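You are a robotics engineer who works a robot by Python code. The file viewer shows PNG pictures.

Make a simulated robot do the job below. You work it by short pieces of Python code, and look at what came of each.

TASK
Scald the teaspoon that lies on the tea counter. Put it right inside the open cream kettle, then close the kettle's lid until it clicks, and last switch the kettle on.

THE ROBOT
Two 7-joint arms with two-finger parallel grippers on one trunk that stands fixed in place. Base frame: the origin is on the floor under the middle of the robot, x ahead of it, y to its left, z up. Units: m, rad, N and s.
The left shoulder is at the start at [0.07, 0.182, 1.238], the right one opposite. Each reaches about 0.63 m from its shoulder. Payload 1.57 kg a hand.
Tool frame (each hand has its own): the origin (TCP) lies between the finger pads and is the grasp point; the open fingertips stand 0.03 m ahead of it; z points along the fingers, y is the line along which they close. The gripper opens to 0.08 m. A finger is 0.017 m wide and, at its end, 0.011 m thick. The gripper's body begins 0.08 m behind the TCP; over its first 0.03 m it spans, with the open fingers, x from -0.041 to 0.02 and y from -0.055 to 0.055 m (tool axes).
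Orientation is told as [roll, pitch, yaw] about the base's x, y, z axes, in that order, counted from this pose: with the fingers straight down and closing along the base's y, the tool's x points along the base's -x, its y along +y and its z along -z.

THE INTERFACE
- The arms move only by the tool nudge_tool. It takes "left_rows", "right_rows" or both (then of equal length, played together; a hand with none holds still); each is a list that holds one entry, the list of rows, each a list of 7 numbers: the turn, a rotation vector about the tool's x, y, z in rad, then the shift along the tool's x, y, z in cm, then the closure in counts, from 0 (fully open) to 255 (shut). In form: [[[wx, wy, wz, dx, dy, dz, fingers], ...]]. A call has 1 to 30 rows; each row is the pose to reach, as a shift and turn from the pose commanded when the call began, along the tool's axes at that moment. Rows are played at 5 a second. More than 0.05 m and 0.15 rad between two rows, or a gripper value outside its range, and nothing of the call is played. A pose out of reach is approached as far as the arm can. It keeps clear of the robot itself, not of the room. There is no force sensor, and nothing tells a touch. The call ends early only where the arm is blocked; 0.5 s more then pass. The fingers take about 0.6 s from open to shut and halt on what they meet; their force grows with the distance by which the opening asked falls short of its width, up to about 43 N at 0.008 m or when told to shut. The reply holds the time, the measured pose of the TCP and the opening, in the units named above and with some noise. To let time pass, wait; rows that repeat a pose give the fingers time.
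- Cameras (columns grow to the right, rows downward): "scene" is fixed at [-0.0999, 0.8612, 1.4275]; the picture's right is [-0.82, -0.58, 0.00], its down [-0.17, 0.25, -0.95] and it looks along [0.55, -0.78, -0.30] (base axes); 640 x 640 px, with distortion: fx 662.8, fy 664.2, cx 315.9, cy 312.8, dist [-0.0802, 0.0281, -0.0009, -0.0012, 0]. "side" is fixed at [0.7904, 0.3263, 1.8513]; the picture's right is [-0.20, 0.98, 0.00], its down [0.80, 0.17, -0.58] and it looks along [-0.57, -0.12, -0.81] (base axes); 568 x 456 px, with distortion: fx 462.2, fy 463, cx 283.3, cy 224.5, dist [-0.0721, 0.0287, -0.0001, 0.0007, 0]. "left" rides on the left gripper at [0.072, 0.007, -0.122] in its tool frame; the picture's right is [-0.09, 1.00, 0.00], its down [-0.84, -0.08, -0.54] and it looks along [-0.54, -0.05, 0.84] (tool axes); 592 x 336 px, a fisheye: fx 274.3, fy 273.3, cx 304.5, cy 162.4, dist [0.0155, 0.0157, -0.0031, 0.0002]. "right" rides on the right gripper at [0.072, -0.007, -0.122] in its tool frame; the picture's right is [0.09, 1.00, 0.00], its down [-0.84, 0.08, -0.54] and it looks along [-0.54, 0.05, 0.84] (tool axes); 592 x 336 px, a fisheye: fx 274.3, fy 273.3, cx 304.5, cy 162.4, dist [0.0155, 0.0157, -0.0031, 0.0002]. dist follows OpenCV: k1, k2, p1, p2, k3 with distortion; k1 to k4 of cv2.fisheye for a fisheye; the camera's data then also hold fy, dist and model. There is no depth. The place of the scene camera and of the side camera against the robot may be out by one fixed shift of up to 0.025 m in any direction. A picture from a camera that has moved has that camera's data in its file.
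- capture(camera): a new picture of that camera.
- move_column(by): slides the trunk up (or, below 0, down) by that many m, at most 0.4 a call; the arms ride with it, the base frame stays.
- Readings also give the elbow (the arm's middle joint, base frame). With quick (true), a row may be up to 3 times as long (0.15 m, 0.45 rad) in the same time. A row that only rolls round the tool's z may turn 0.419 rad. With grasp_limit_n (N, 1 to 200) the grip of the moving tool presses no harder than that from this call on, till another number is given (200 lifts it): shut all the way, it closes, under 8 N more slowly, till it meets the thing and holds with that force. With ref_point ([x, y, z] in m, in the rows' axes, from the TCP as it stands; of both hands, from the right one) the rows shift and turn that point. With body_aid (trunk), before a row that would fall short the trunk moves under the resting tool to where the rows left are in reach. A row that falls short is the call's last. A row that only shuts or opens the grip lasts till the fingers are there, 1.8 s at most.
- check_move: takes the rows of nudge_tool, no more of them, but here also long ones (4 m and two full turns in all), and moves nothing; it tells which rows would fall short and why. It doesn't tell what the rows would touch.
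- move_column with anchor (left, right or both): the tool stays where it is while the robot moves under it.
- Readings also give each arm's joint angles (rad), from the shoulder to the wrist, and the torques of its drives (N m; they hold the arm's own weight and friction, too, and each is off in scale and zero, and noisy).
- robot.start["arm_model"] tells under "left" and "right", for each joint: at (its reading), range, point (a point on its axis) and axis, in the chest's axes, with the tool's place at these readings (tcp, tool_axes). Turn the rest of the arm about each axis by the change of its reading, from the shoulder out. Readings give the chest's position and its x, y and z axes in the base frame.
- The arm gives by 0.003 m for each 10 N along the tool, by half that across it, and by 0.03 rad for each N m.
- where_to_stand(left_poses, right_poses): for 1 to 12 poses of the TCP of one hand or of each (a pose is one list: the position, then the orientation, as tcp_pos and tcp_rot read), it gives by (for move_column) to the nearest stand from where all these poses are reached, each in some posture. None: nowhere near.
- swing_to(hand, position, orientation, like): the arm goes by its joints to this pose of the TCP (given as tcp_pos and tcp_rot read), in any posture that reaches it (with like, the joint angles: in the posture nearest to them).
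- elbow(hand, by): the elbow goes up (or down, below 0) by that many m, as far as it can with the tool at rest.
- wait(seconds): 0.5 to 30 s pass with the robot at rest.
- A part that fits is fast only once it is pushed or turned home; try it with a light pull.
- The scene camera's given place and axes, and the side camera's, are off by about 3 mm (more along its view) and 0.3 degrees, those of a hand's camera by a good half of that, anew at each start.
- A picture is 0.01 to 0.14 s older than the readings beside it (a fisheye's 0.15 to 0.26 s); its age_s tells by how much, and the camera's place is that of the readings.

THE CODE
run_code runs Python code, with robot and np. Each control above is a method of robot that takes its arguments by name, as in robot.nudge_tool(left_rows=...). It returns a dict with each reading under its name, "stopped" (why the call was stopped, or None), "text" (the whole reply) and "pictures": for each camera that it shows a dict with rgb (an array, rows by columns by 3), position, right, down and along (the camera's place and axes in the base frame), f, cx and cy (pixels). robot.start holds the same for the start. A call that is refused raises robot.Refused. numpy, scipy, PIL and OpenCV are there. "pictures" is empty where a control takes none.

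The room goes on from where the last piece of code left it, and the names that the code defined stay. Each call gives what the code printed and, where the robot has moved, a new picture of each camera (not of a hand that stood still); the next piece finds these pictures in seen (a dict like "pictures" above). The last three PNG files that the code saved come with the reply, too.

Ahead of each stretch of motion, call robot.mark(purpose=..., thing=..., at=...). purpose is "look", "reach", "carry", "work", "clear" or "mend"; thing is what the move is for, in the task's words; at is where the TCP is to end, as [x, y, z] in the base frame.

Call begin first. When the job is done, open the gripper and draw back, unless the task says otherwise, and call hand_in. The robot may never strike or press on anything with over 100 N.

Request:
begin()

```text
The code runs in /workdir/runs/start0.
time: 0.0
left_tcp_pos: [0.1924, 0.2017, 1.3136]
left_tcp_rot: [-0.001, 0.001, -0.001]
left_finger_gap: 0.0801
left_joint angles: [0.19, 2.478, 0.695, 1.703, -0.389, 2.009, -2.443]
left_joint torques: [1.43, 1.57, 1.07, -2.19, -0.03, 0.01, 0.02]
left_elbow: [0.0512, 0.3056, 1.4205]
right_tcp_pos: [0.2251, 0.0374, 1.3136]
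right_tcp_rot: [0.003, 0.001, 0.002]
right_finger_gap: 0.0799
right_joint angles: [2.583, -0.113, -1.454, 0.998, -0.637, 2.009, -1.74]
right_joint torques: [3.38, 3.23, 1.25, -2.22, 0.01, -0.02, -0.05]
right_elbow: [0.183, -0.1368, 1.422]
trunk travel left (down, up): [-0.875, 0.065]
chest position: [0.0026, 0.0016, 1.2378]
chest axes: [[1.0, 0.0004, -0.0011], [-0.0004, 1.0, -0.0014], [0.0011, 0.0014, 1.0]]
at 0 s; pictures: scene, right, left, side
```

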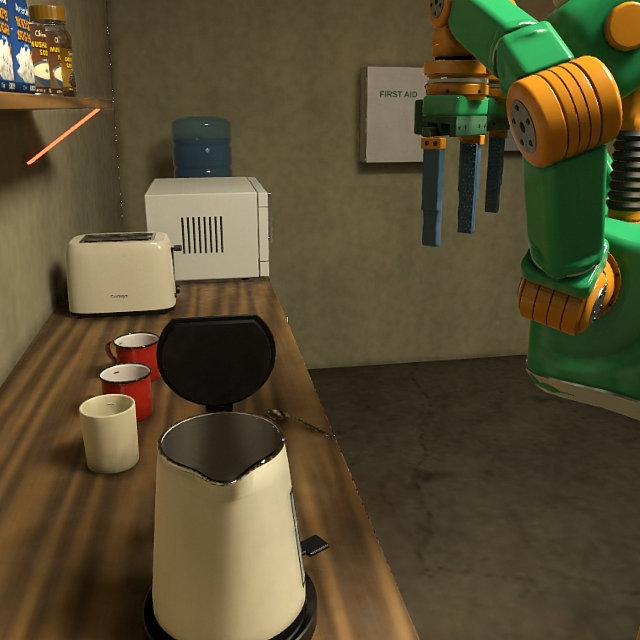

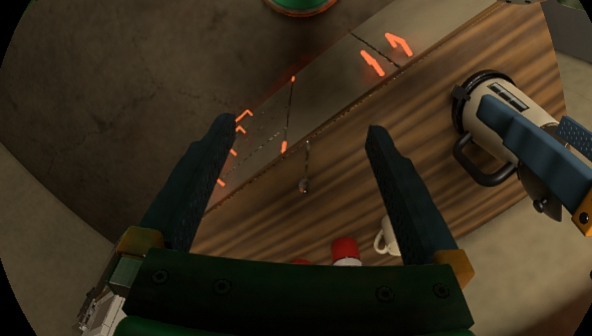

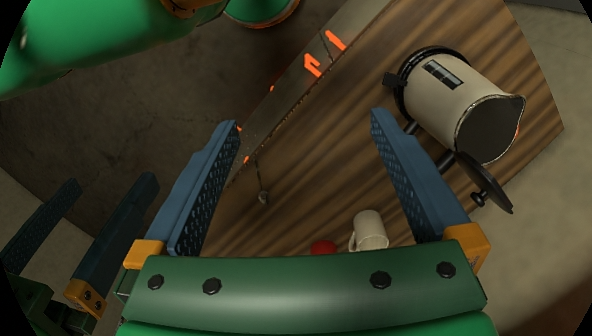

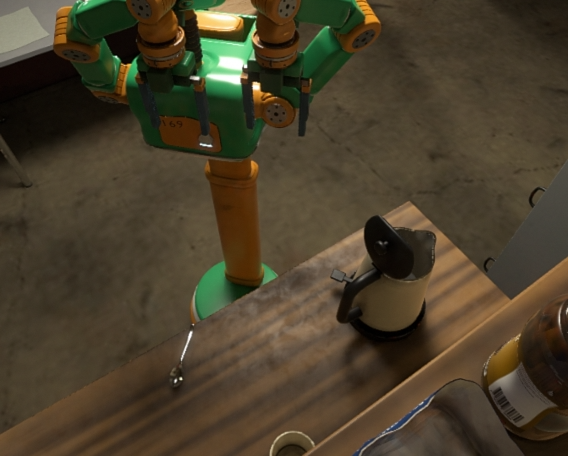

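```python
import cv2, json
from PIL import Image
S=robot.start
print(S.keys())
for k,p in S['pictures'].items():
    print(k,{a:(b if a!='rgb' else b.shape) for a,b in p.items()})
print(S['arm_model'])
def crop(p,box,sc,name):
    im=p['rgb'] if isinstance(p,dict) else p
    x0,y0,x1,y1=box
    c=cv2.resize(im[y0:y1,x0:x1],None,fx=sc,fy=sc,interpolation=cv2.INTER_CUBIC)
    Image.fromarray(c).save(name)
P=S['pictures']
crop(P['scene'],(120,290,380,640),3,'a.png')
crop(P['side'],(150,190,450,410),4,'b.png')
crop(P['left'],(340,20,560,240),4,'c.png')
```

```text
dict_keys(['stopped', 'text', 'time', 'left_tcp_pos', 'left_tcp_rot', 'left_finger_gap', 'left_joint angles', 'left_joint torques', 'left_elbow', 'right_tcp_pos', 'right_tcp_rot', 'right_finger_gap', 'right_joint angles', 'right_joint torques', 'right_elbow', 'trunk travel left (down, up)', 'chest position', 'chest axes', 'pictures', 'arm_model'])
scene {'position': array([-0.0999,  0.8612,  1.4275]), 'right': array([-0.8162, -0.5778,  0.    ]), 'down': array([-0.1745,  0.2464, -0.9533]), 'along': array([ 0.5508, -0.7781, -0.3019]), 'f': 662.8, 'cx': 315.9, 'cy': 312.8, 'fy': 664.2, 'dist': array([-0.0802,  0.0281, -0.0009, -0.0012,  0.    ]), 'model': 'radial', 'age_s': 0.091, 'rgb': (640, 640, 3)}
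right {'position': array([0.1532, 0.0299, 1.4349]), 'right': array([-0.0933,  0.9956,  0.0012]), 'down': array([0.837 , 0.0778, 0.5416]), 'along': array([ 0.5391,  0.0515, -0.8406]), 'f': 274.3, 'cx': 304.5, 'cy': 162.4, 'fy': 273.3, 'dist': array([ 0.0155,  0.0157, -0.0031,  0.0002]), 'model': 'fisheye', 'age_s': 0.199, 'rgb': (336, 592, 3)}
left {'position': array([0.1211, 0.2081, 1.4337]), 'right': array([ 9.200e-02,  9.957e-01, -6.000e-04]), 'down': array([ 0.8372, -0.077 ,  0.5414]), 'along': array([ 0.5391, -0.0503, -0.8407]), 'f': 274.3, 'cx': 304.5, 'cy': 162.4, 'fy': 273.3, 'dist': array([ 0.0155,  0.0157, -0.0031,  0.0002]), 'model': 'fisheye', 'age_s': 0.227, 'rgb': (336, 592, 3)}
side {'position': array([0.7904, 0.3263, 1.8513]), 'right': array([-0.2029,  0.9792,  0.    ]), 'down': array([ 0.7962,  0.165 , -0.5821]), 'along': array([-0.5699, -0.1181, -0.8132]), 'f': 462.2, 'cx': 283.3, 'cy': 224.5, 'fy': 463.0, 'dist': array([-0.0721,  0.0287, -0.0001,  0.0007,  0.    ]), 'model': 'radial', 'age_s': 0.106, 'rgb': (456, 568, 3)}
{'left': {'at': [0.18954, 2.47872, 0.69447, 1.70257, -0.38973, 2.00957, -2.44416], 'range': [[-1.15192, 2.96706], [-0.40143, 2.56563], [-2.56563, 2.56563], [0.03491, 2.51327], [-2.86234, 2.86234], [-2.00713, 2.00713], [-3.00197, 3.00197]], 'point': [[0.0686, 0.1281, 0.0001], [0.0686, 0.1804, 0.0001], [0.0588, 0.2206, 0.0509], [0.0512, 0.3032, 0.1812], [0.0946, 0.2778, 0.2274], [0.1897, 0.1981, 0.2857], [0.1898, 0.1982, 0.2307]], 'axis': [[0.0, -1.0, -0.0014], [0.9819, -0.0003, 0.1895], [0.1494, -0.6143, -0.7748], [0.718, 0.6061, -0.3421], [-0.6935, 0.5816, -0.4251], [0.6419, 0.7668, 0.0019], [-0.0016, -0.0012, 1.0]], 'slides': [False, False, False, False, False, False, False], 'tcp': [0.19, 0.1984, 0.0757], 'tool_axes': [[-1.0, -0.0004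, -0.0016], [-0.0004, 1.0, 0.0012], [0.0016, 0.0012, -1.0]]}, 'right': {'at': [2.58291, -0.11414, -1.45334, 0.99885, -0.63687, 2.00975, -1.74009], 'range': [[-1.15192, 2.96706], [-0.40143, 2.56563], [-2.56563, 2.56563], [0.03491, 2.51327], [-2.86234, 2.86234], [-2.00713, 2.00713], [-3.00197, 3.00197]], 'point': [[0.0686, -0.1315, -0.0003], [0.0686, -0.1837, -0.0004], [0.103, -0.1763, 0.0549], [0.1798, -0.137, 0.183], [0.2014, -0.0894, 0.227], [0.222, 0.0327, 0.2858], [0.2221, 0.033, 0.2308]], 'axis': [[0.0, -1.0, -0.0014], [0.8485, 0.0007, -0.5291], [0.5257, 0.1127, 0.8432], [-0.8356, -0.1171, 0.5367], [0.1506, 0.8907, 0.4289], [-0.9859, 0.1671, -0.0007], [0.0015, 0.0042, -1.0]], 'slides': [False, False, False, False, False, False, False], 'tcp': [0.2223, 0.0336, 0.0758], 'tool_axes': [[-1.0, -0.0013, -0.0015], [-0.0013, 1.0, 0.0042], [0.0015, 0.0042, -1.0]]}}
at 0 s; pictures: a.png, b.png, c.png
```

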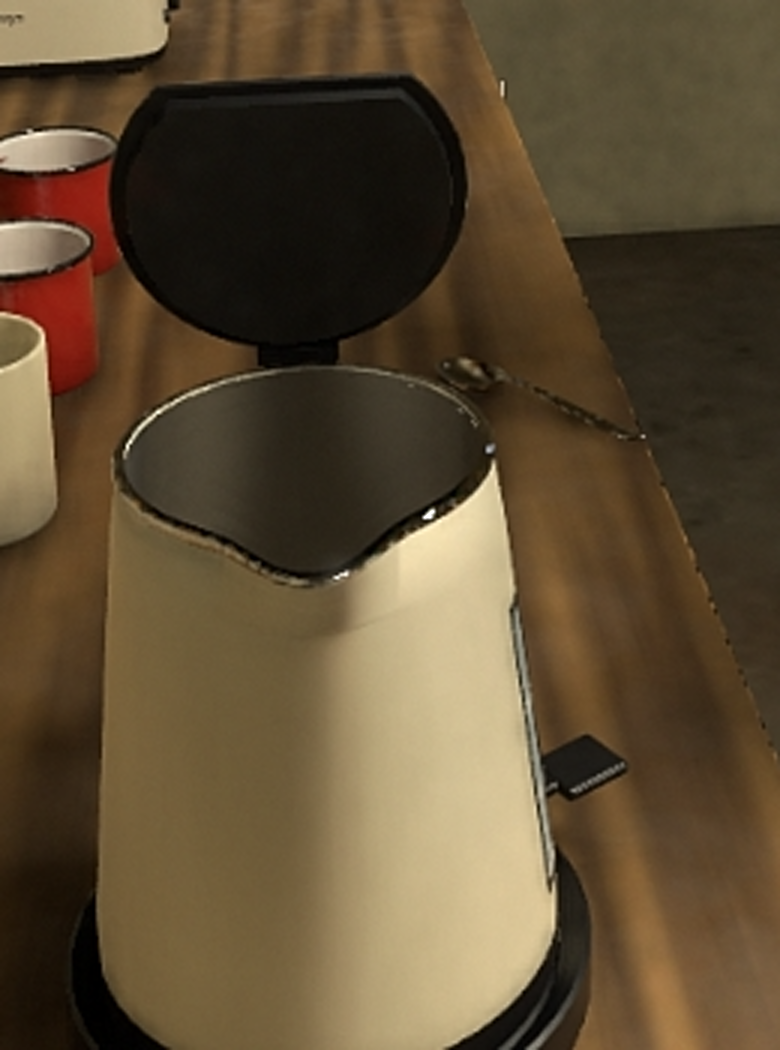

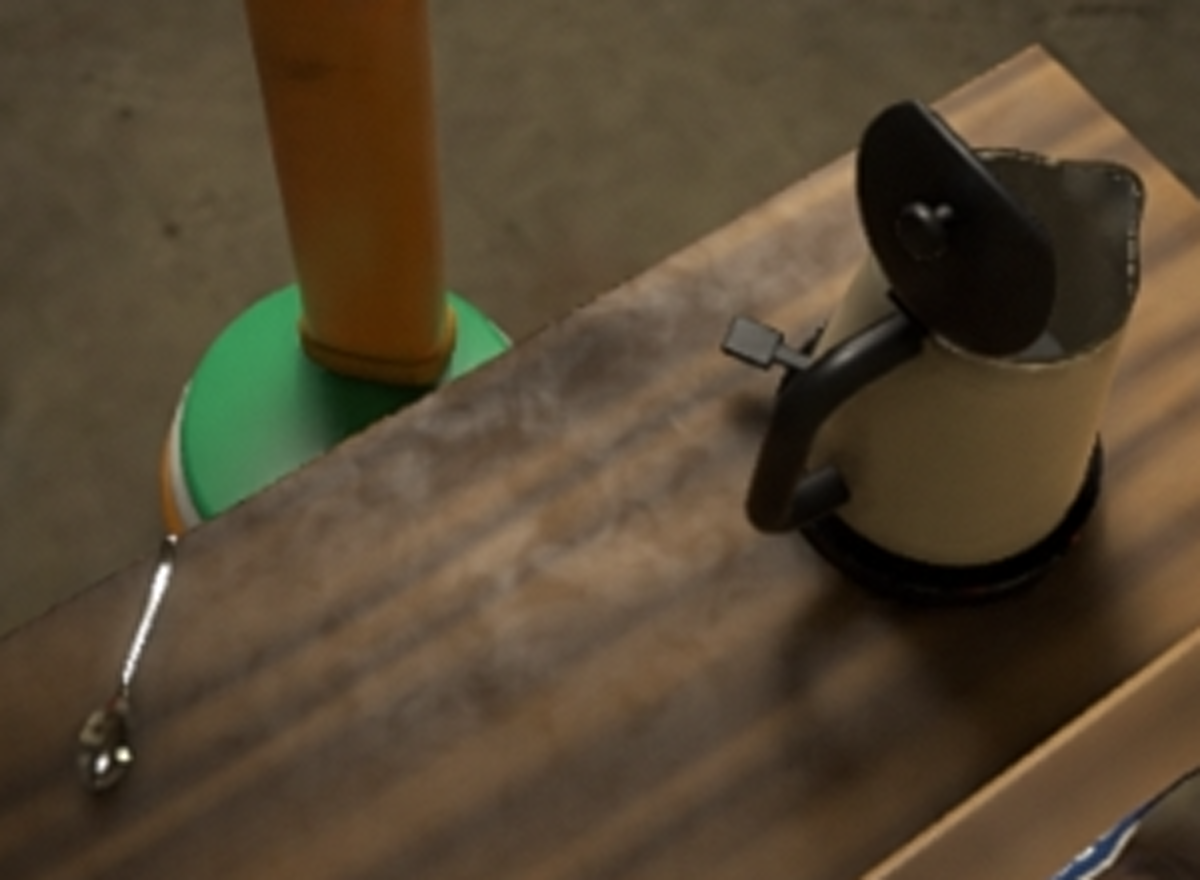

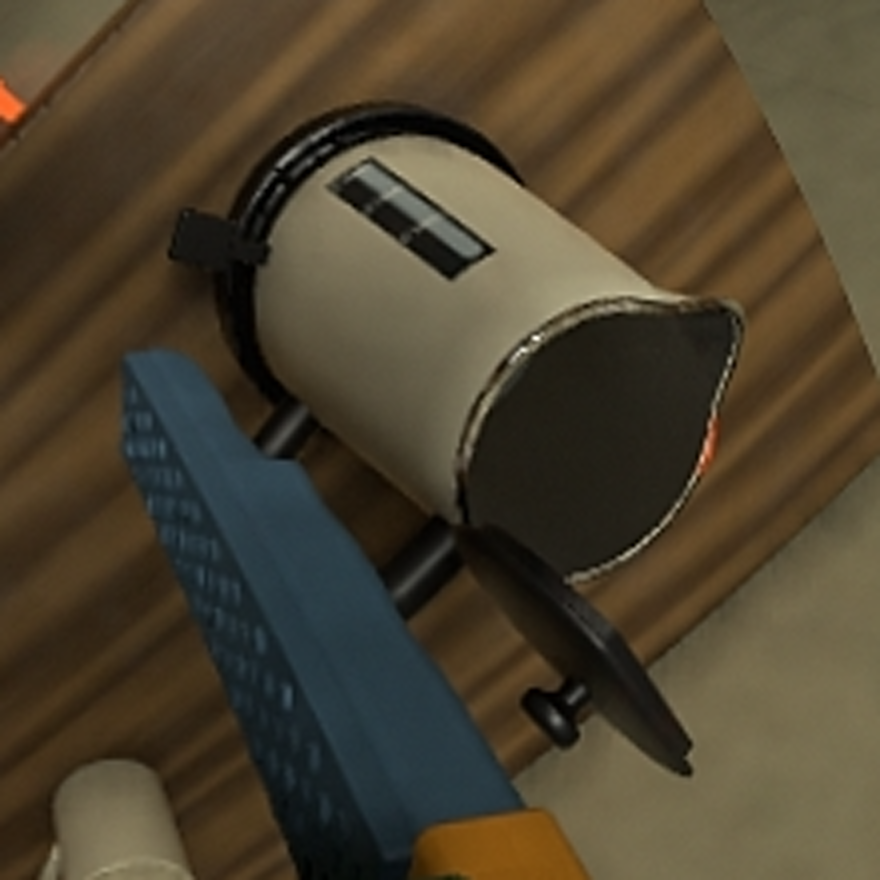

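```python
from scipy.spatial.transform import Rotation as Ro
from scipy.optimize import least_squares
np.set_printoptions(precision=4,suppress=True,linewidth=160)
def K_(p): return np.array([[p['f'],0,p['cx']],[0,p['fy'],p['cy']],[0,0,1.]])
def Rc(p): 
    M=np.array([p['right'],p['down'],p['along']],float)
    U,_,V=np.linalg.svd(M); return U@V
def ray(p,uv):
    pt=np.array(uv,float).reshape(1,1,2)
    if p['model']=='fisheye':
        n=cv2.fisheye.undistortPoints(pt,K_(p),np.array(p['dist'],float))[0,0]
    else:
        n=cv2.undistortPoints(pt,K_(p),np.array(p['dist'],float))[0,0]
    d=Rc(p).T@np.array([n[0],n[1],1.]); return np.array(p['position'],float),d/np.linalg.norm(d)
def proj(p,X):
    X=np.atleast_2d(np.array(X,float)); Xc=(X-p['position'])@Rc(p).T
    if p['model']=='fisheye':
        r=np.hypot(Xc[:,0],Xc[:,1]); th=np.arctan2(r,Xc[:,2]); k=p['dist']
        td=th*(1+k[0]*th**2+k[1]*th**4+k[2]*th**6+k[3]*th**8)
        s=td/np.maximum(r,1e-9)
        return np.c_[p['f']*Xc[:,0]*s+p['cx'],p['fy']*Xc[:,1]*s+p['cy']]
    return cv2.projectPoints(Xc,np.zeros(3),np.zeros(3),K_(p),np.array(p['dist'],float))[0][:,0]
def tri(obs):
    A=np.zeros((3,3));b=np.zeros(3);rs=[]
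    for p,uv in obs:
        o,d=ray(p,uv);M=np.eye(3)-np.outer(d,d);A+=M;b+=M@o;rs.append((o,M))
    X=np.linalg.solve(A,b)
    return X,np.array([np.linalg.norm(M@(X-o)) for o,M in rs])
def onz(p,uv,z):
    o,d=ray(p,uv); return o+d*(z-o[2])/d[2]
def gcrop(p,box,sc,name=None,pts=None,gain=1.0,step=10,gamma=1.0):
    im=p['rgb'];x0,y0,x1,y1=box
    c=cv2.resize(im[y0:y1,x0:x1],None,fx=sc,fy=sc,interpolation=cv2.INTER_CUBIC)
    c=np.clip(((c/255.)**gamma)*255*gain,0,255).astype(np.uint8).copy()
    for x in range((x0//step+1)*step,x1,step):
        u=int((x-x0+.5)*sc); cv2.line(c,(u,0),(u,8),(255,255,0),1); cv2.putText(c,str(x),(u-12,20),0,.35,(255,255,0),1)
    for y in range((y0//step+1)*step,y1,step):
        v=int((y-y0+.5)*sc); cv2.line(c,(0,v),(8,v),(255,255,0),1); cv2.putText(c,str(y),(10,v+4),0,.35,(255,255,0),1)
    if pts is not None:
        for q in np.atleast_2d(pts):
            cv2.circle(c,(int((q[0]-x0+.5)*sc),int((q[1]-y0+.5)*sc)),2,(0,255,255),-1)
    if name: Image.fromarray(c).save(name)
    return c
a=gcrop(P['right'],(275,125,345,205),8,gamma=.7)
b=gcrop(P['left'],(225,135,295,215),8,gamma=.7)
Image.fromarray(np.hstack([a,b])).save('a.png')
a=gcrop(P['side'],(150,315,220,395),8,gamma=.7)
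b=gcrop(P['scene'],(260,385,345,465),8,gamma=.7)
Image.fromarray(np.hstack([a,b])).save('b.png')
gcrop(P['right'],(440,55,580,230),6,'c.png',gamma=.7)
```

```text
at 0 s; pictures: a.png, b.png, c.png
```

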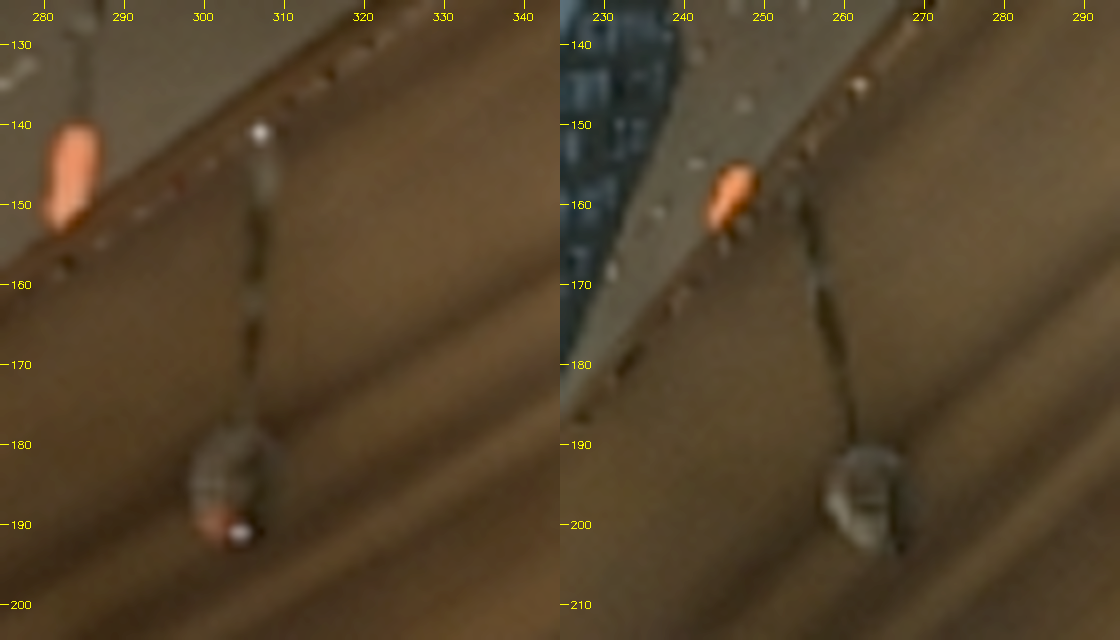

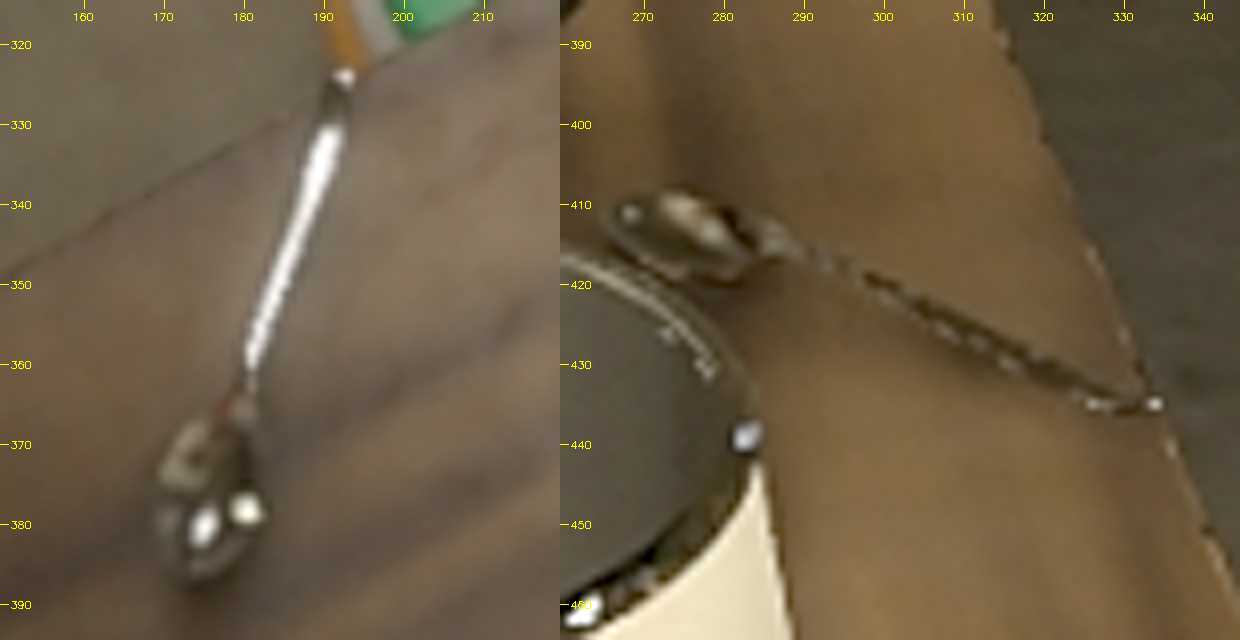

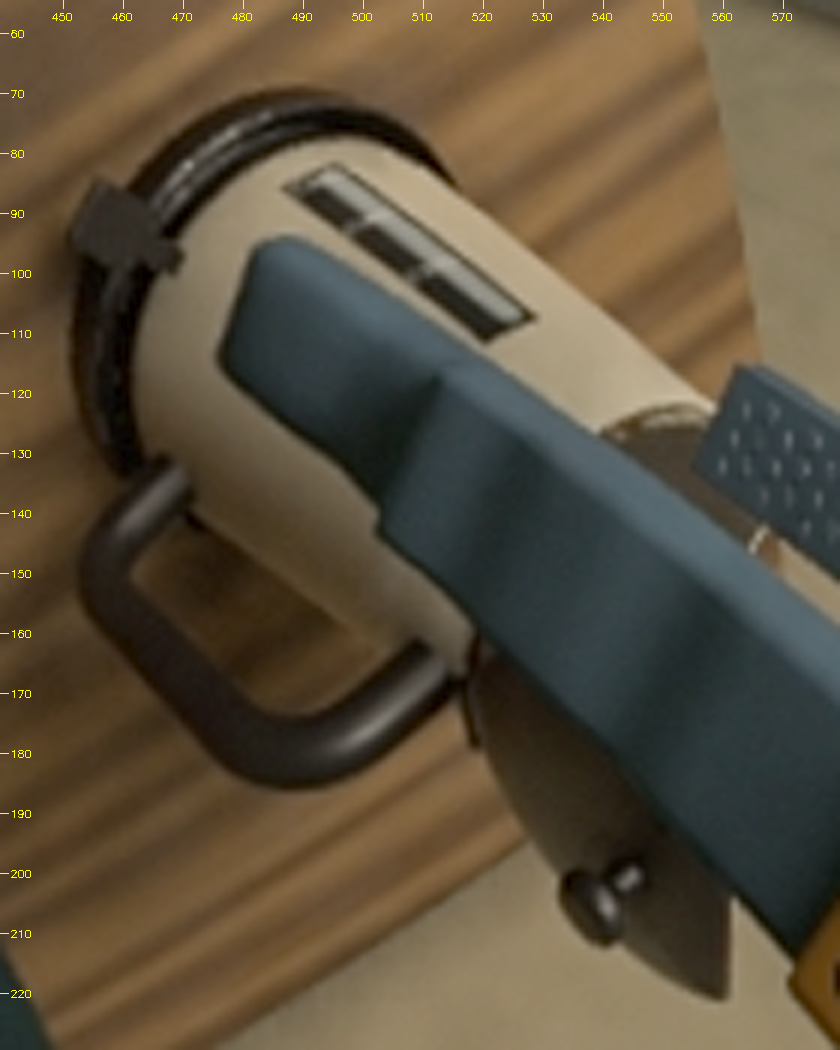

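```python
sc,sd,L,R=P['scene'],P['side'],P['left'],P['right']
print('handle end', tri([(sc,(334.5,435)),(sd,(192.7,323.3))]), tri([(R,(307,140.5)),(L,(253.5,156))]))
print('bowl tip', tri([(sc,(265.5,411)),(sd,(174,387))]), tri([(R,(303,193)),(L,(264.5,204))]))
print('neck', tri([(sc,(286,414)),(sd,(180,365))]), tri([(R,(305,177.5)),(L,(261.5,190))]))
a=gcrop(sd,(320,255,370,305),10,gamma=.7)
b=gcrop(sc,(290,520,340,570),10,gamma=.7)
c=gcrop(L,(375,55,425,105),10,gamma=.7)
d=gcrop(R,(440,70,490,120),10,gamma=.7)
Image.fromarray(np.vstack([np.hstack([a,b]),np.hstack([c,d])])).save('a.png')
gcrop(sd,(330,200,450,350),7,'b.png',gamma=.6)
gcrop(L,(430,80,540,225),7,'c.png',gamma=.6)
```

```text
handle end (array([0.4332, 0.0522, 0.9131]), array([0.0022, 0.0022])) (array([0.4336, 0.0622, 0.9054]), array([0.0015, 0.0015]))
bowl tip (array([0.5737, 0.0587, 0.9189]), array([0.0015, 0.0015])) (array([0.5688, 0.0657, 0.9197]), array([0.0024, 0.0024]))
neck (array([0.5298, 0.0576, 0.9251]), array([0.0012, 0.0012])) (array([0.5237, 0.0663, 0.9184]), array([0.0019, 0.0019]))
at 0 s; pictures: a.png, b.png, c.png
```

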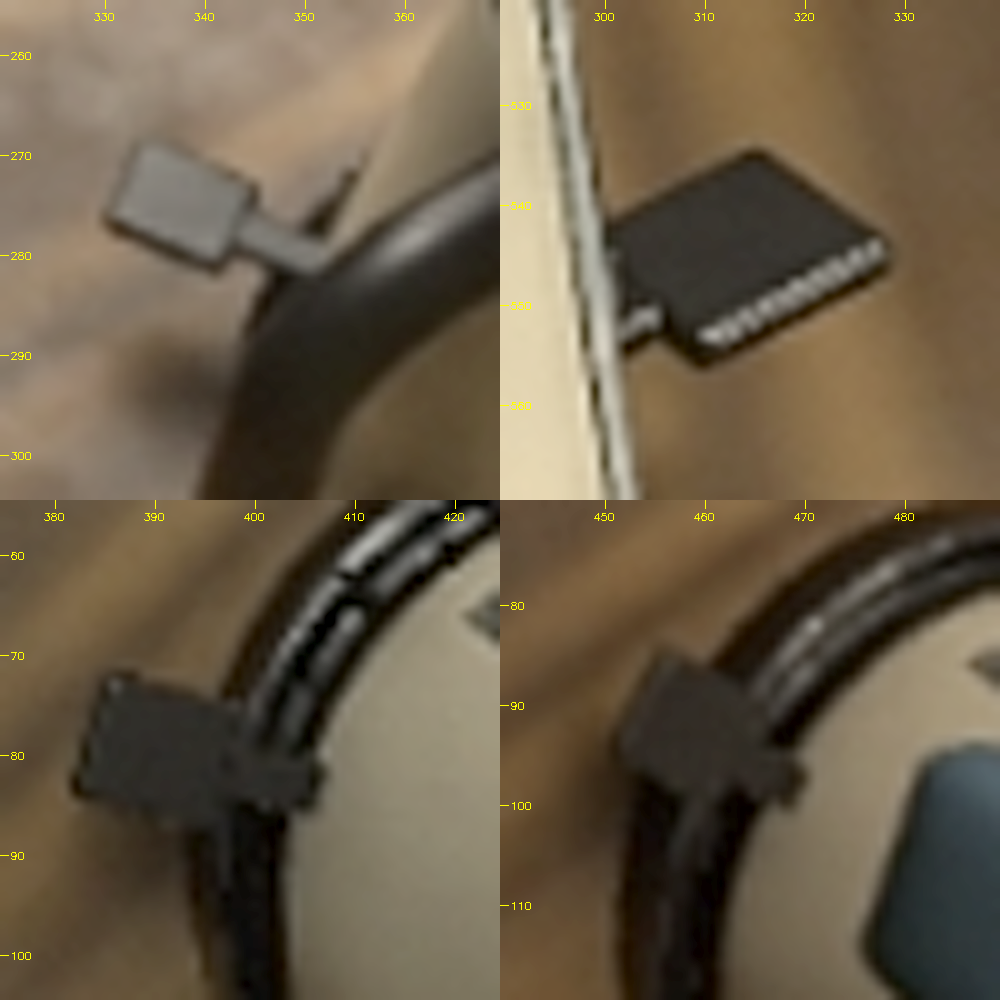

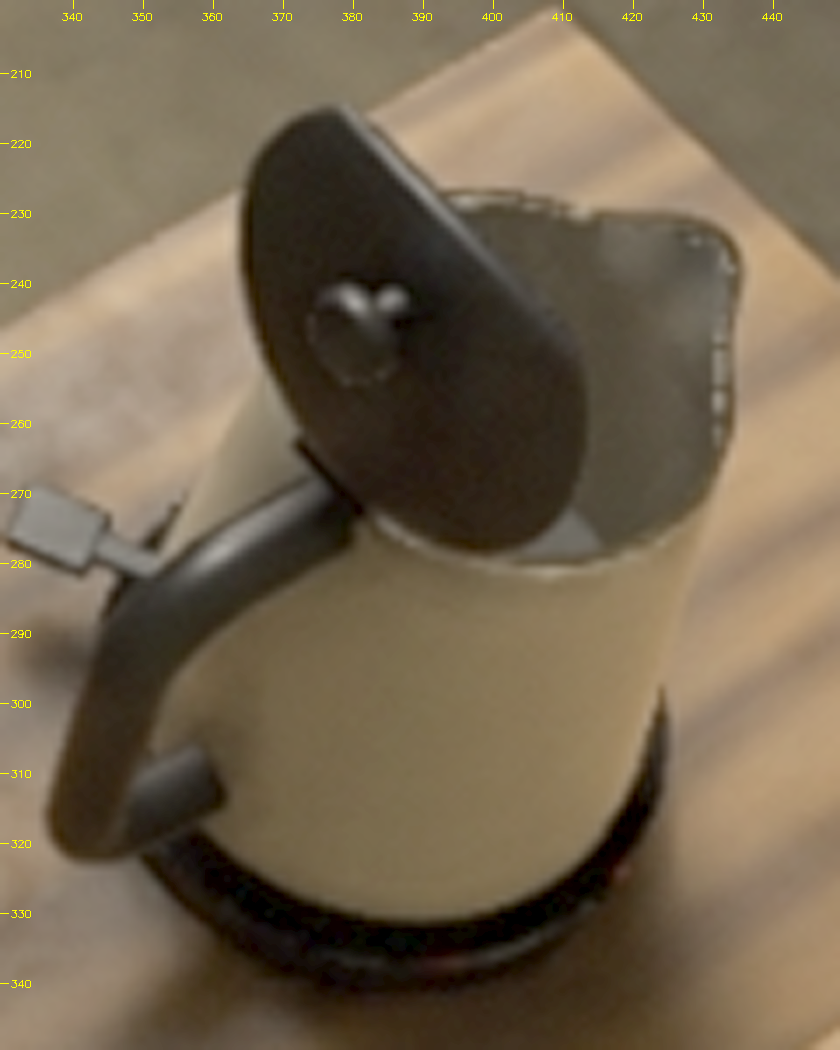

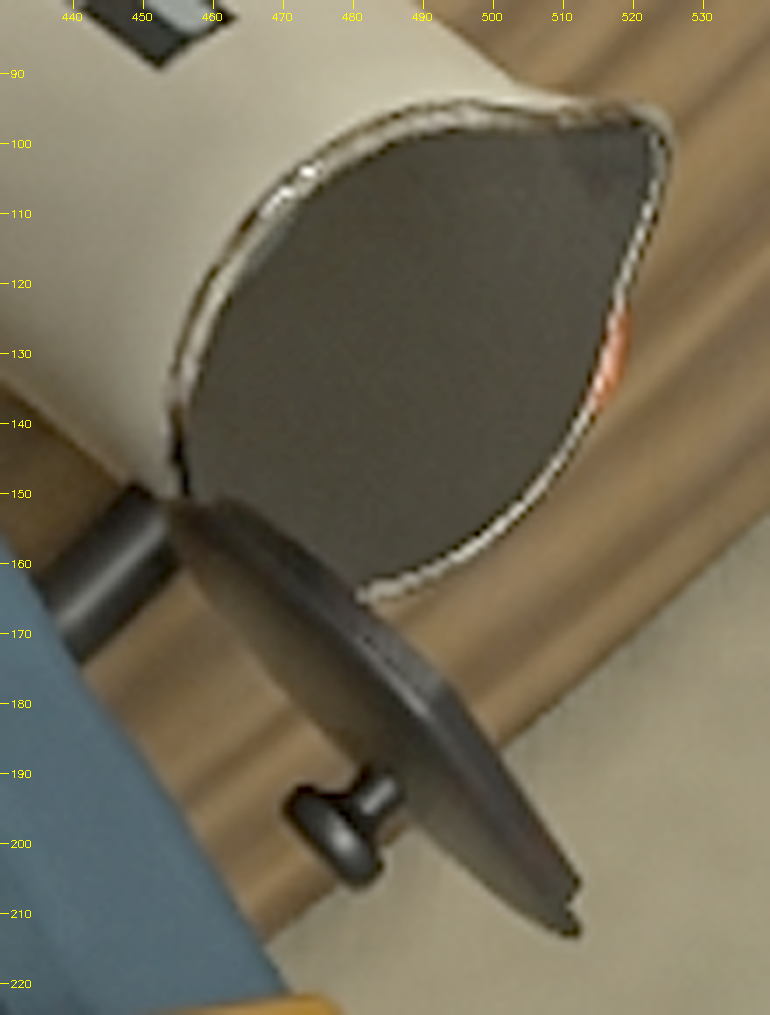

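```python
feat={
'swA':[(sd,(334,268.5)),(sc,(328.5,544.3)),(L,(385.3,71.5)),(R,(455.7,84))],
'swB':[(sd,(330,276)),(sc,(315,534.3)),(L,(381.7,83.5)),(R,(450.7,93))],
'knob':[(sd,(380,247.5)),(L,(476.5,199.5)),(R,(537,206))],
'spout':[(sd,(433.5,233.5)),(sc,(224,484)),(L,(524,96.5))],
}
for k,o in feat.items():
    print(k,'all',tri(o))
    f=[x for x in o if x[0] is sc or x[0] is sd]; h=[x for x in o if x[0] is L or x[0] is R]
    if len(f)==2: print('   fixed',tri(f))
    if len(h)==2: print('   hand',tri(h))
def Rtool(rot): return Ro.from_euler('xyz',rot).as_matrix()@np.diag([-1,1,-1.])
tips=[]
for h in ('left','right'):
    Rt=Rtool(S[h+'_tcp_rot']);p=np.array(S[h+'_tcp_pos'])
    for s in (-1,1):
        for dx in (-.0085,.0085):
            for dy in (.04,.051): tips.append(p+Rt@[dx,s*dy,.03])
tips=np.array(tips)
gcrop(sc,(405,180,525,260),9,'a.png',pts=proj(sc,tips),gamma=.6)
gcrop(sd,(135,90,325,160),6,'b.png',pts=proj(sd,tips),gamma=.6)
gcrop(sc,(145,305,300,495),6,'c.png',gamma=.5)
```

```text
swA all (array([0.2514, 0.338 , 0.9519]), array([0.0073, 0.0015, 0.0066, 0.0013]))
   fixed (array([0.255 , 0.3326, 0.949 ]), array([0.0014, 0.0014]))
   hand (array([0.2525, 0.3474, 0.9387]), array([0.0016, 0.0016]))
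swB all (array([0.2732, 0.3321, 0.9525]), array([0.0072, 0.0024, 0.0055, 0.0022]))
   fixed (array([0.2771, 0.3271, 0.9504]), array([0.002, 0.002]))
   hand (array([0.2734, 0.3392, 0.9435]), array([0.0004, 0.0004]))
knob all (array([0.3468, 0.4037, 1.2032]), array([0.0043, 0.0043, 0.0009]))
   hand (array([0.3522, 0.4138, 1.1972]), array([0.0007, 0.0007]))
spout all (array([0.2393, 0.5115, 1.1238]), array([0.0044, 0.0024, 0.0046]))
   fixed (array([0.243 , 0.5087, 1.1229]), array([0.0013, 0.0013]))
at 0 s; pictures: a.png, b.png, c.png
```

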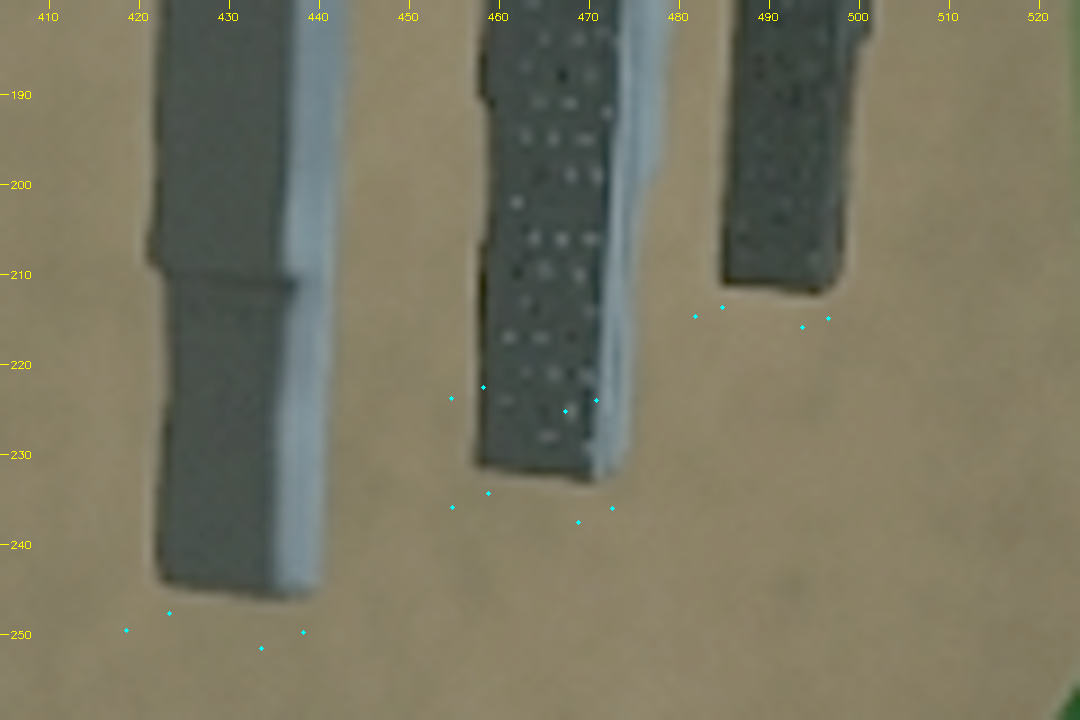

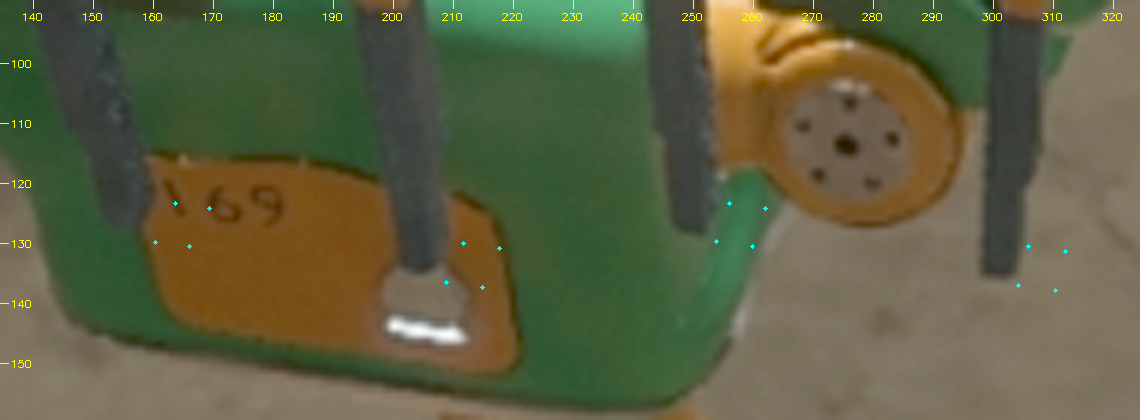

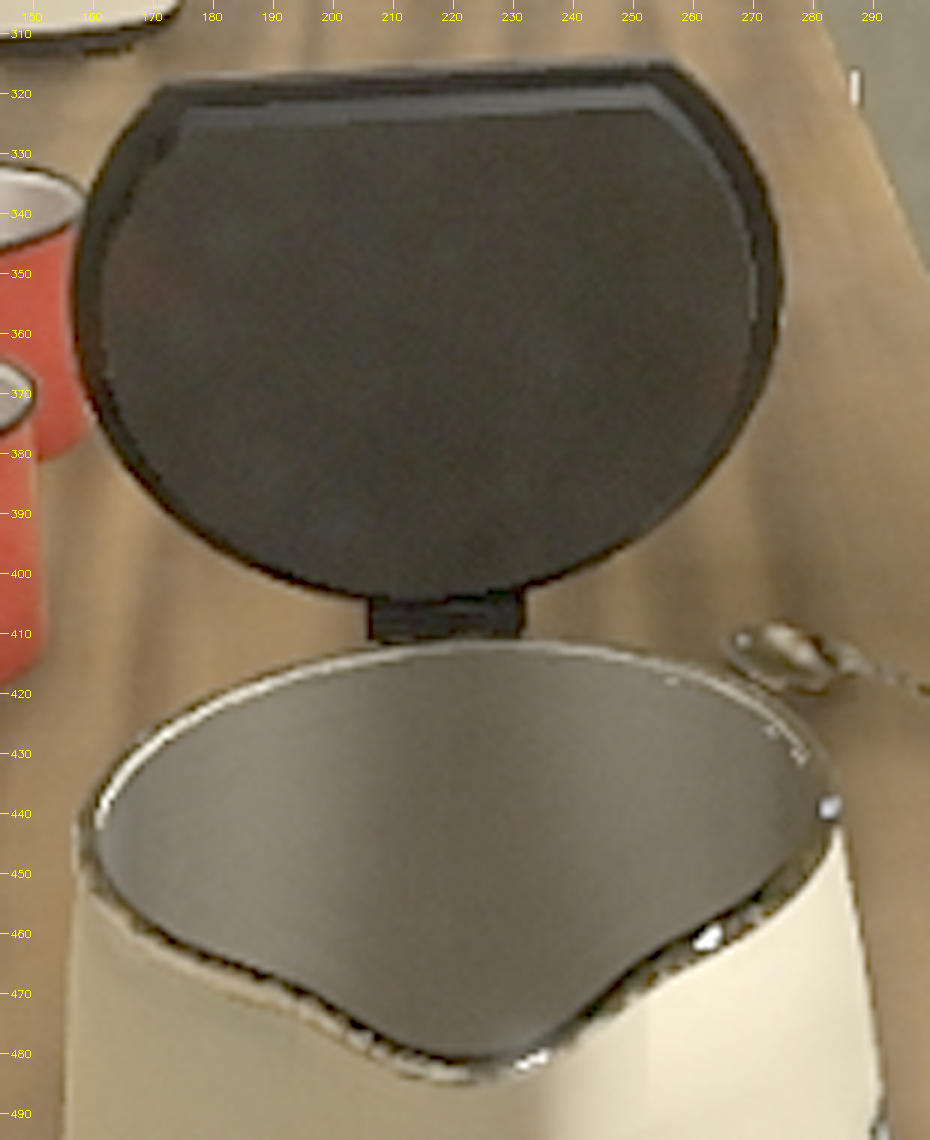

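```python
def tp(h,v,st=S): return np.array(st[h+'_tcp_pos'])+Rtool(st[h+'_tcp_rot'])@np.array(v)
known=[('scene',tp('left',[-.0075,.050,.03]),(422.3,244.3)),('scene',tp('left',[.0075,.050,.03]),(435.5,246)),
('scene',tp('left',[-.0075,-.04,.03]),(457.5,231.3)),('scene',tp('left',[.0075,-.04,.03]),(470.7,233)),
('scene',tp('right',[-.0075,-.04,.03]),(485,211)),('scene',tp('right',[.0075,-.04,.03]),(496,212.3)),
('side',tp('right',[-.0075,-.0455,.03]),(155.5,128.3)),('side',tp('right',[-.0075,.0455,.03]),(204.5,135)),
('side',tp('left',[-.0075,-.0455,.03]),(250,128.7)),('side',tp('left',[-.0075,.0455,.03]),(301.2,135.7))]
F={'swA':{'side':(334,268.5),'scene':(328.5,544.3),'left':(385.3,71.5),'right':(455.7,84)},
'swB':{'side':(330,276),'scene':(315,534.3),'left':(381.7,83.5),'right':(450.7,93)},
'swD':{'side':(345,273),'scene':(309.5,554)},
'knob':{'side':(380,247.5),'left':(476.5,199.5),'right':(537,206)},
'spout':{'side':(433.5,233.5),'scene':(223,483.5),'left':(524,96.5)},
'hend':{'scene':(334.5,435),'side':(192.7,323.3),'right':(307,140.5),'left':(253.5,156)},
'btip':{'scene':(265.5,411),'side':(174,387),'right':(303,193),'left':(264.5,204)},
'neck':{'scene':(286,414),'side':(180,365),'right':(305,177.5),'left':(261.5,190)},
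'lidN':{'scene':(256,314.7),'side':(379,214.5),'left':(492.5,178)},
'lidF':{'scene':(172,318.5),'side':(411,249),'left':(511.5,212)},
'hinge':{'scene':(219,407),'side':(376.5,267.5)},
}
names=['scene','side','left','right']
def adj(p,dp,dr):
    q=dict(p);q['position']=np.array(p['position'])+dp;M=Ro.from_rotvec(dr).as_matrix()
    for k in('right','down','along'): q[k]=M@np.array(p[k])
    return q
def cams(x):
    return {n:adj(P[n],x[3+6*i:6+6*i]+(x[:3] if i<2 else 0),x[6+6*i:9+6*i]) for i,n in enumerate(names)}
keys=list(F)
X0=np.array([tri([(P[n],uv) for n,uv in F[k].items()])[0] for k in keys])
def res(x):
    C=cams(x);r=[x[:3]/.015]
    for i in range(4):
        r+= [x[3+6*i:6+6*i]/(.003 if i<2 else .0016), x[6+6*i:9+6*i]/(.004 if i<2 else .0035)]
    for n,X,uv in known: r.append((proj(C[n],X)[0]-uv)/1.0)
    Xs=x[27:].reshape(-1,3)
    for k,X in zip(keys,Xs):
        for n,uv in F[k].items(): r.append((proj(C[n],X)[0]-uv)/.8)
    return np.concatenate(r)
sol=least_squares(res,np.r_[np.zeros(27),X0.ravel()],loss='soft_l1',x_scale=.001)
print(sol.x[:3],sol.x[3:27].reshape(4,6))
C=cams(sol.x);PT=dict(zip(keys,sol.x[27:].reshape(-1,3)))
for k in keys: print(k,PT[k],{n:np.round(proj(C[n],PT[k])[0]-uv,1).tolist() for n,uv in F[k].items()})
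rim={'scene':[(160,441),(165,431),(180,421),(200,414),(225,411.8),(250,414.5),(270,422.5),(282,435),(281,448),(160,451),(270,456)],
'side':[(385,274),(395,278.5),(408,281),(420,278.5),(429,272),(400,227.5)],
'left':[(455,140),(457,127),(465,111.5),(475,102.5),(490,96),(483,164.5),(495,160),(506,150.5),(514,138)]}
def rr(x):
    return np.array([np.linalg.norm(onz(C[n],uv,x[2])[:2]-x[:2])-x[3] for n in rim for uv in rim[n]])
s2=least_squares(rr,[.28,.46,1.12,.055]);print('rim',s2.x,rr(s2.x))
```

```text
[-0.0016  0.0072 -0.0047] [[ 0.0007 -0.0015 -0.001  -0.0025  0.0014  0.0016]
 [-0.0007  0.0019  0.0008  0.0028  0.0006 -0.0018]
 [ 0.0025  0.0001  0.0003  0.0013 -0.0012  0.0009]
 [-0.0001  0.0008  0.0002  0.0028  0.0004  0.0004]]
swA [0.2515 0.3445 0.9486] {'side': [0.2, -0.5], 'scene': [-0.3, 0.0], 'left': [-0.5, 0.1], 'right': [0.0, -0.1]}
swB [0.2738 0.3386 0.9492] {'side': [0.2, -0.0], 'scene': [0.2, 0.0], 'left': [-0.0, -0.3], 'right': [-0.2, 0.7]}
swD [0.2591 0.37   0.948 ] {'side': [0.0, 0.0], 'scene': [0.0, -0.0]}
knob [0.3495 0.4105 1.2024] {'side': [-0.5, 0.3], 'left': [0.2, -0.1], 'right': [0.3, 0.1]}
spout [0.24   0.5194 1.1209] {'side': [-0.1, -0.2], 'scene': [-0.0, 0.1], 'left': [0.0, 0.1]}
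hend [0.4306 0.0646 0.9121] {'scene': [-0.1, -0.5], 'side': [0.2, 0.6], 'right': [0.1, -0.4], 'left': [-0.3, -0.3]}
btip [0.5707 0.0692 0.9173] {'scene': [0.1, -0.6], 'side': [-0.7, 0.3], 'right': [0.3, -0.9], 'left': [1.1, -0.3]}
neck [0.5253 0.0687 0.9217] {'scene': [0.5, 0.8], 'side': [-0.1, -0.3], 'right': [-0.1, 0.6], 'left': [0.4, 0.9]}
lidN [0.2988 0.4025 1.2267] {'scene': [0.5, 0.5], 'side': [0.7, -0.2], 'left': [-0.1, 1.6]}
lidF [0.3579 0.4575 1.2268] {'scene': [-0.2, -0.1], 'side': [-0.1, -0.1], 'left': [-0.2, -0.3]}
hinge [0.3397 0.4179 1.1238] {'scene': [0.0, -0.0], 'side': [0.0, 0.1]}
rim [0.2963 0.4638 1.1204 0.0585] [-0.0028 -0.0013 -0.0005  0.0011 -0.     -0.0008 -0.0011  0.0009  0.0028 -0.0021  0.0003  0.001  -0.      0.0008  0.0005  0.0001 -0.0005 -0.001  -0.0003
  0.0005 -0.0006 -0.0014  0.0008  0.0018  0.0013  0.0006]
at 0 s; pictures: none, as the robot has not moved
```

```python
gcrop(sc,(260,270,440,640),3,'a.png',gamma=.6,step=20)
gcrop(sc,(400,0,560,170),6,'b.png',gamma=.6)
gcrop(sd,(100,0,400,150),4,'c.png',gamma=.6)
# counter edge by gradient search
def edge_pts(p,a,b,n=15,w=5):
    g=cv2.GaussianBlur(p['rgb'].astype(np.float32),(0,0),.8)
    f=g[...,0]-g[...,2]*1.3
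    a=np.array(a,float);b=np.array(b,float);t=(b-a)/np.linalg.norm(b-a);nn=np.array([-t[1],t[0]]);out=[]
    from scipy.ndimage import map_coordinates as mc
    s=np.arange(-w,w+.01,.1)
    for l in np.linspace(0,1,n):
        c=a+(b-a)*l;pr=0
        for o in(-2,-1,0,1,2):
            q=c+o*t+s[:,None]*nn; pr=pr+mc(f,[q[:,1],q[:,0]],order=3)
        d=np.abs(np.gradient(pr));out.append(c+s[np.argmax(d)]*nn)
    return np.array(out)
e1=edge_pts(sc,(313,380),(415,630));e2=edge_pts(sd,(10,428),(180,331),8);e3=edge_pts(sd,(285,271),(400,206),8)
def fl(x):
    n=np.array([np.cos(x[0]),np.sin(x[0])])
    return np.array([onz(C['scene'],q,x[2])[:2]@n-x[1] for q in e1]+[onz(C['side'],q,x[2])[:2]@n-x[1] for q in np.r_[e2,e3]])
s3=least_squares(fl,[.6,.39,.91],loss='soft_l1',f_scale=.001);print(s3.x,fl(s3.x))
print('corner',onz(C['side'],(409,201),s3.x[2]))
for z in (.94,.96,.98,1.0,1.02,1.04):
    print(z,[round(np.linalg.norm(onz(C['side'],q,z)[:2]-s2.x[:2]),4) for q in[(411.5,272),(415,278)]])
print('window',tri([(C['left'],(463,82.5)),(C['right'],(529,107.5))]),tri([(C['left'],(433,59)),(C['right'],(495.5,81.5))]))
```

```text
[0.7874 0.3553 0.9251] [-0.0014  0.0008  0.001   0.0016 -0.0008 -0.0017 -0.0008 -0.0005  0.0004  0.0004 -0.0001  0.0006  0.001  -0.0009 -0.0013 -0.0016 -0.0008 -0.0006 -0.0002
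 -0.0002  0.0009  0.0081  0.0043  0.0044  0.0038 -0.0016  0.0083  0.011  -0.01   -0.0015 -0.0009]
corner [0.003  0.5056 0.9251]
0.94 [np.float64(0.0922), np.float64(0.0872)]
0.96 [np.float64(0.0799), np.float64(0.0759)]
0.98 [np.float64(0.0678), np.float64(0.0652)]
1.0 [np.float64(0.0562), np.float64(0.0555)]
1.02 [np.float64(0.0454), np.float64(0.0473)]
1.04 [np.float64(0.0362), np.float64(0.0416)]
window (array([0.2359, 0.4351, 1.0722]), array([0.0004, 0.0004])) (array([0.2258, 0.4362, 0.9562]), array([0.0006, 0.0006]))
at 0 s; pictures: a.png, b.png, c.png
```

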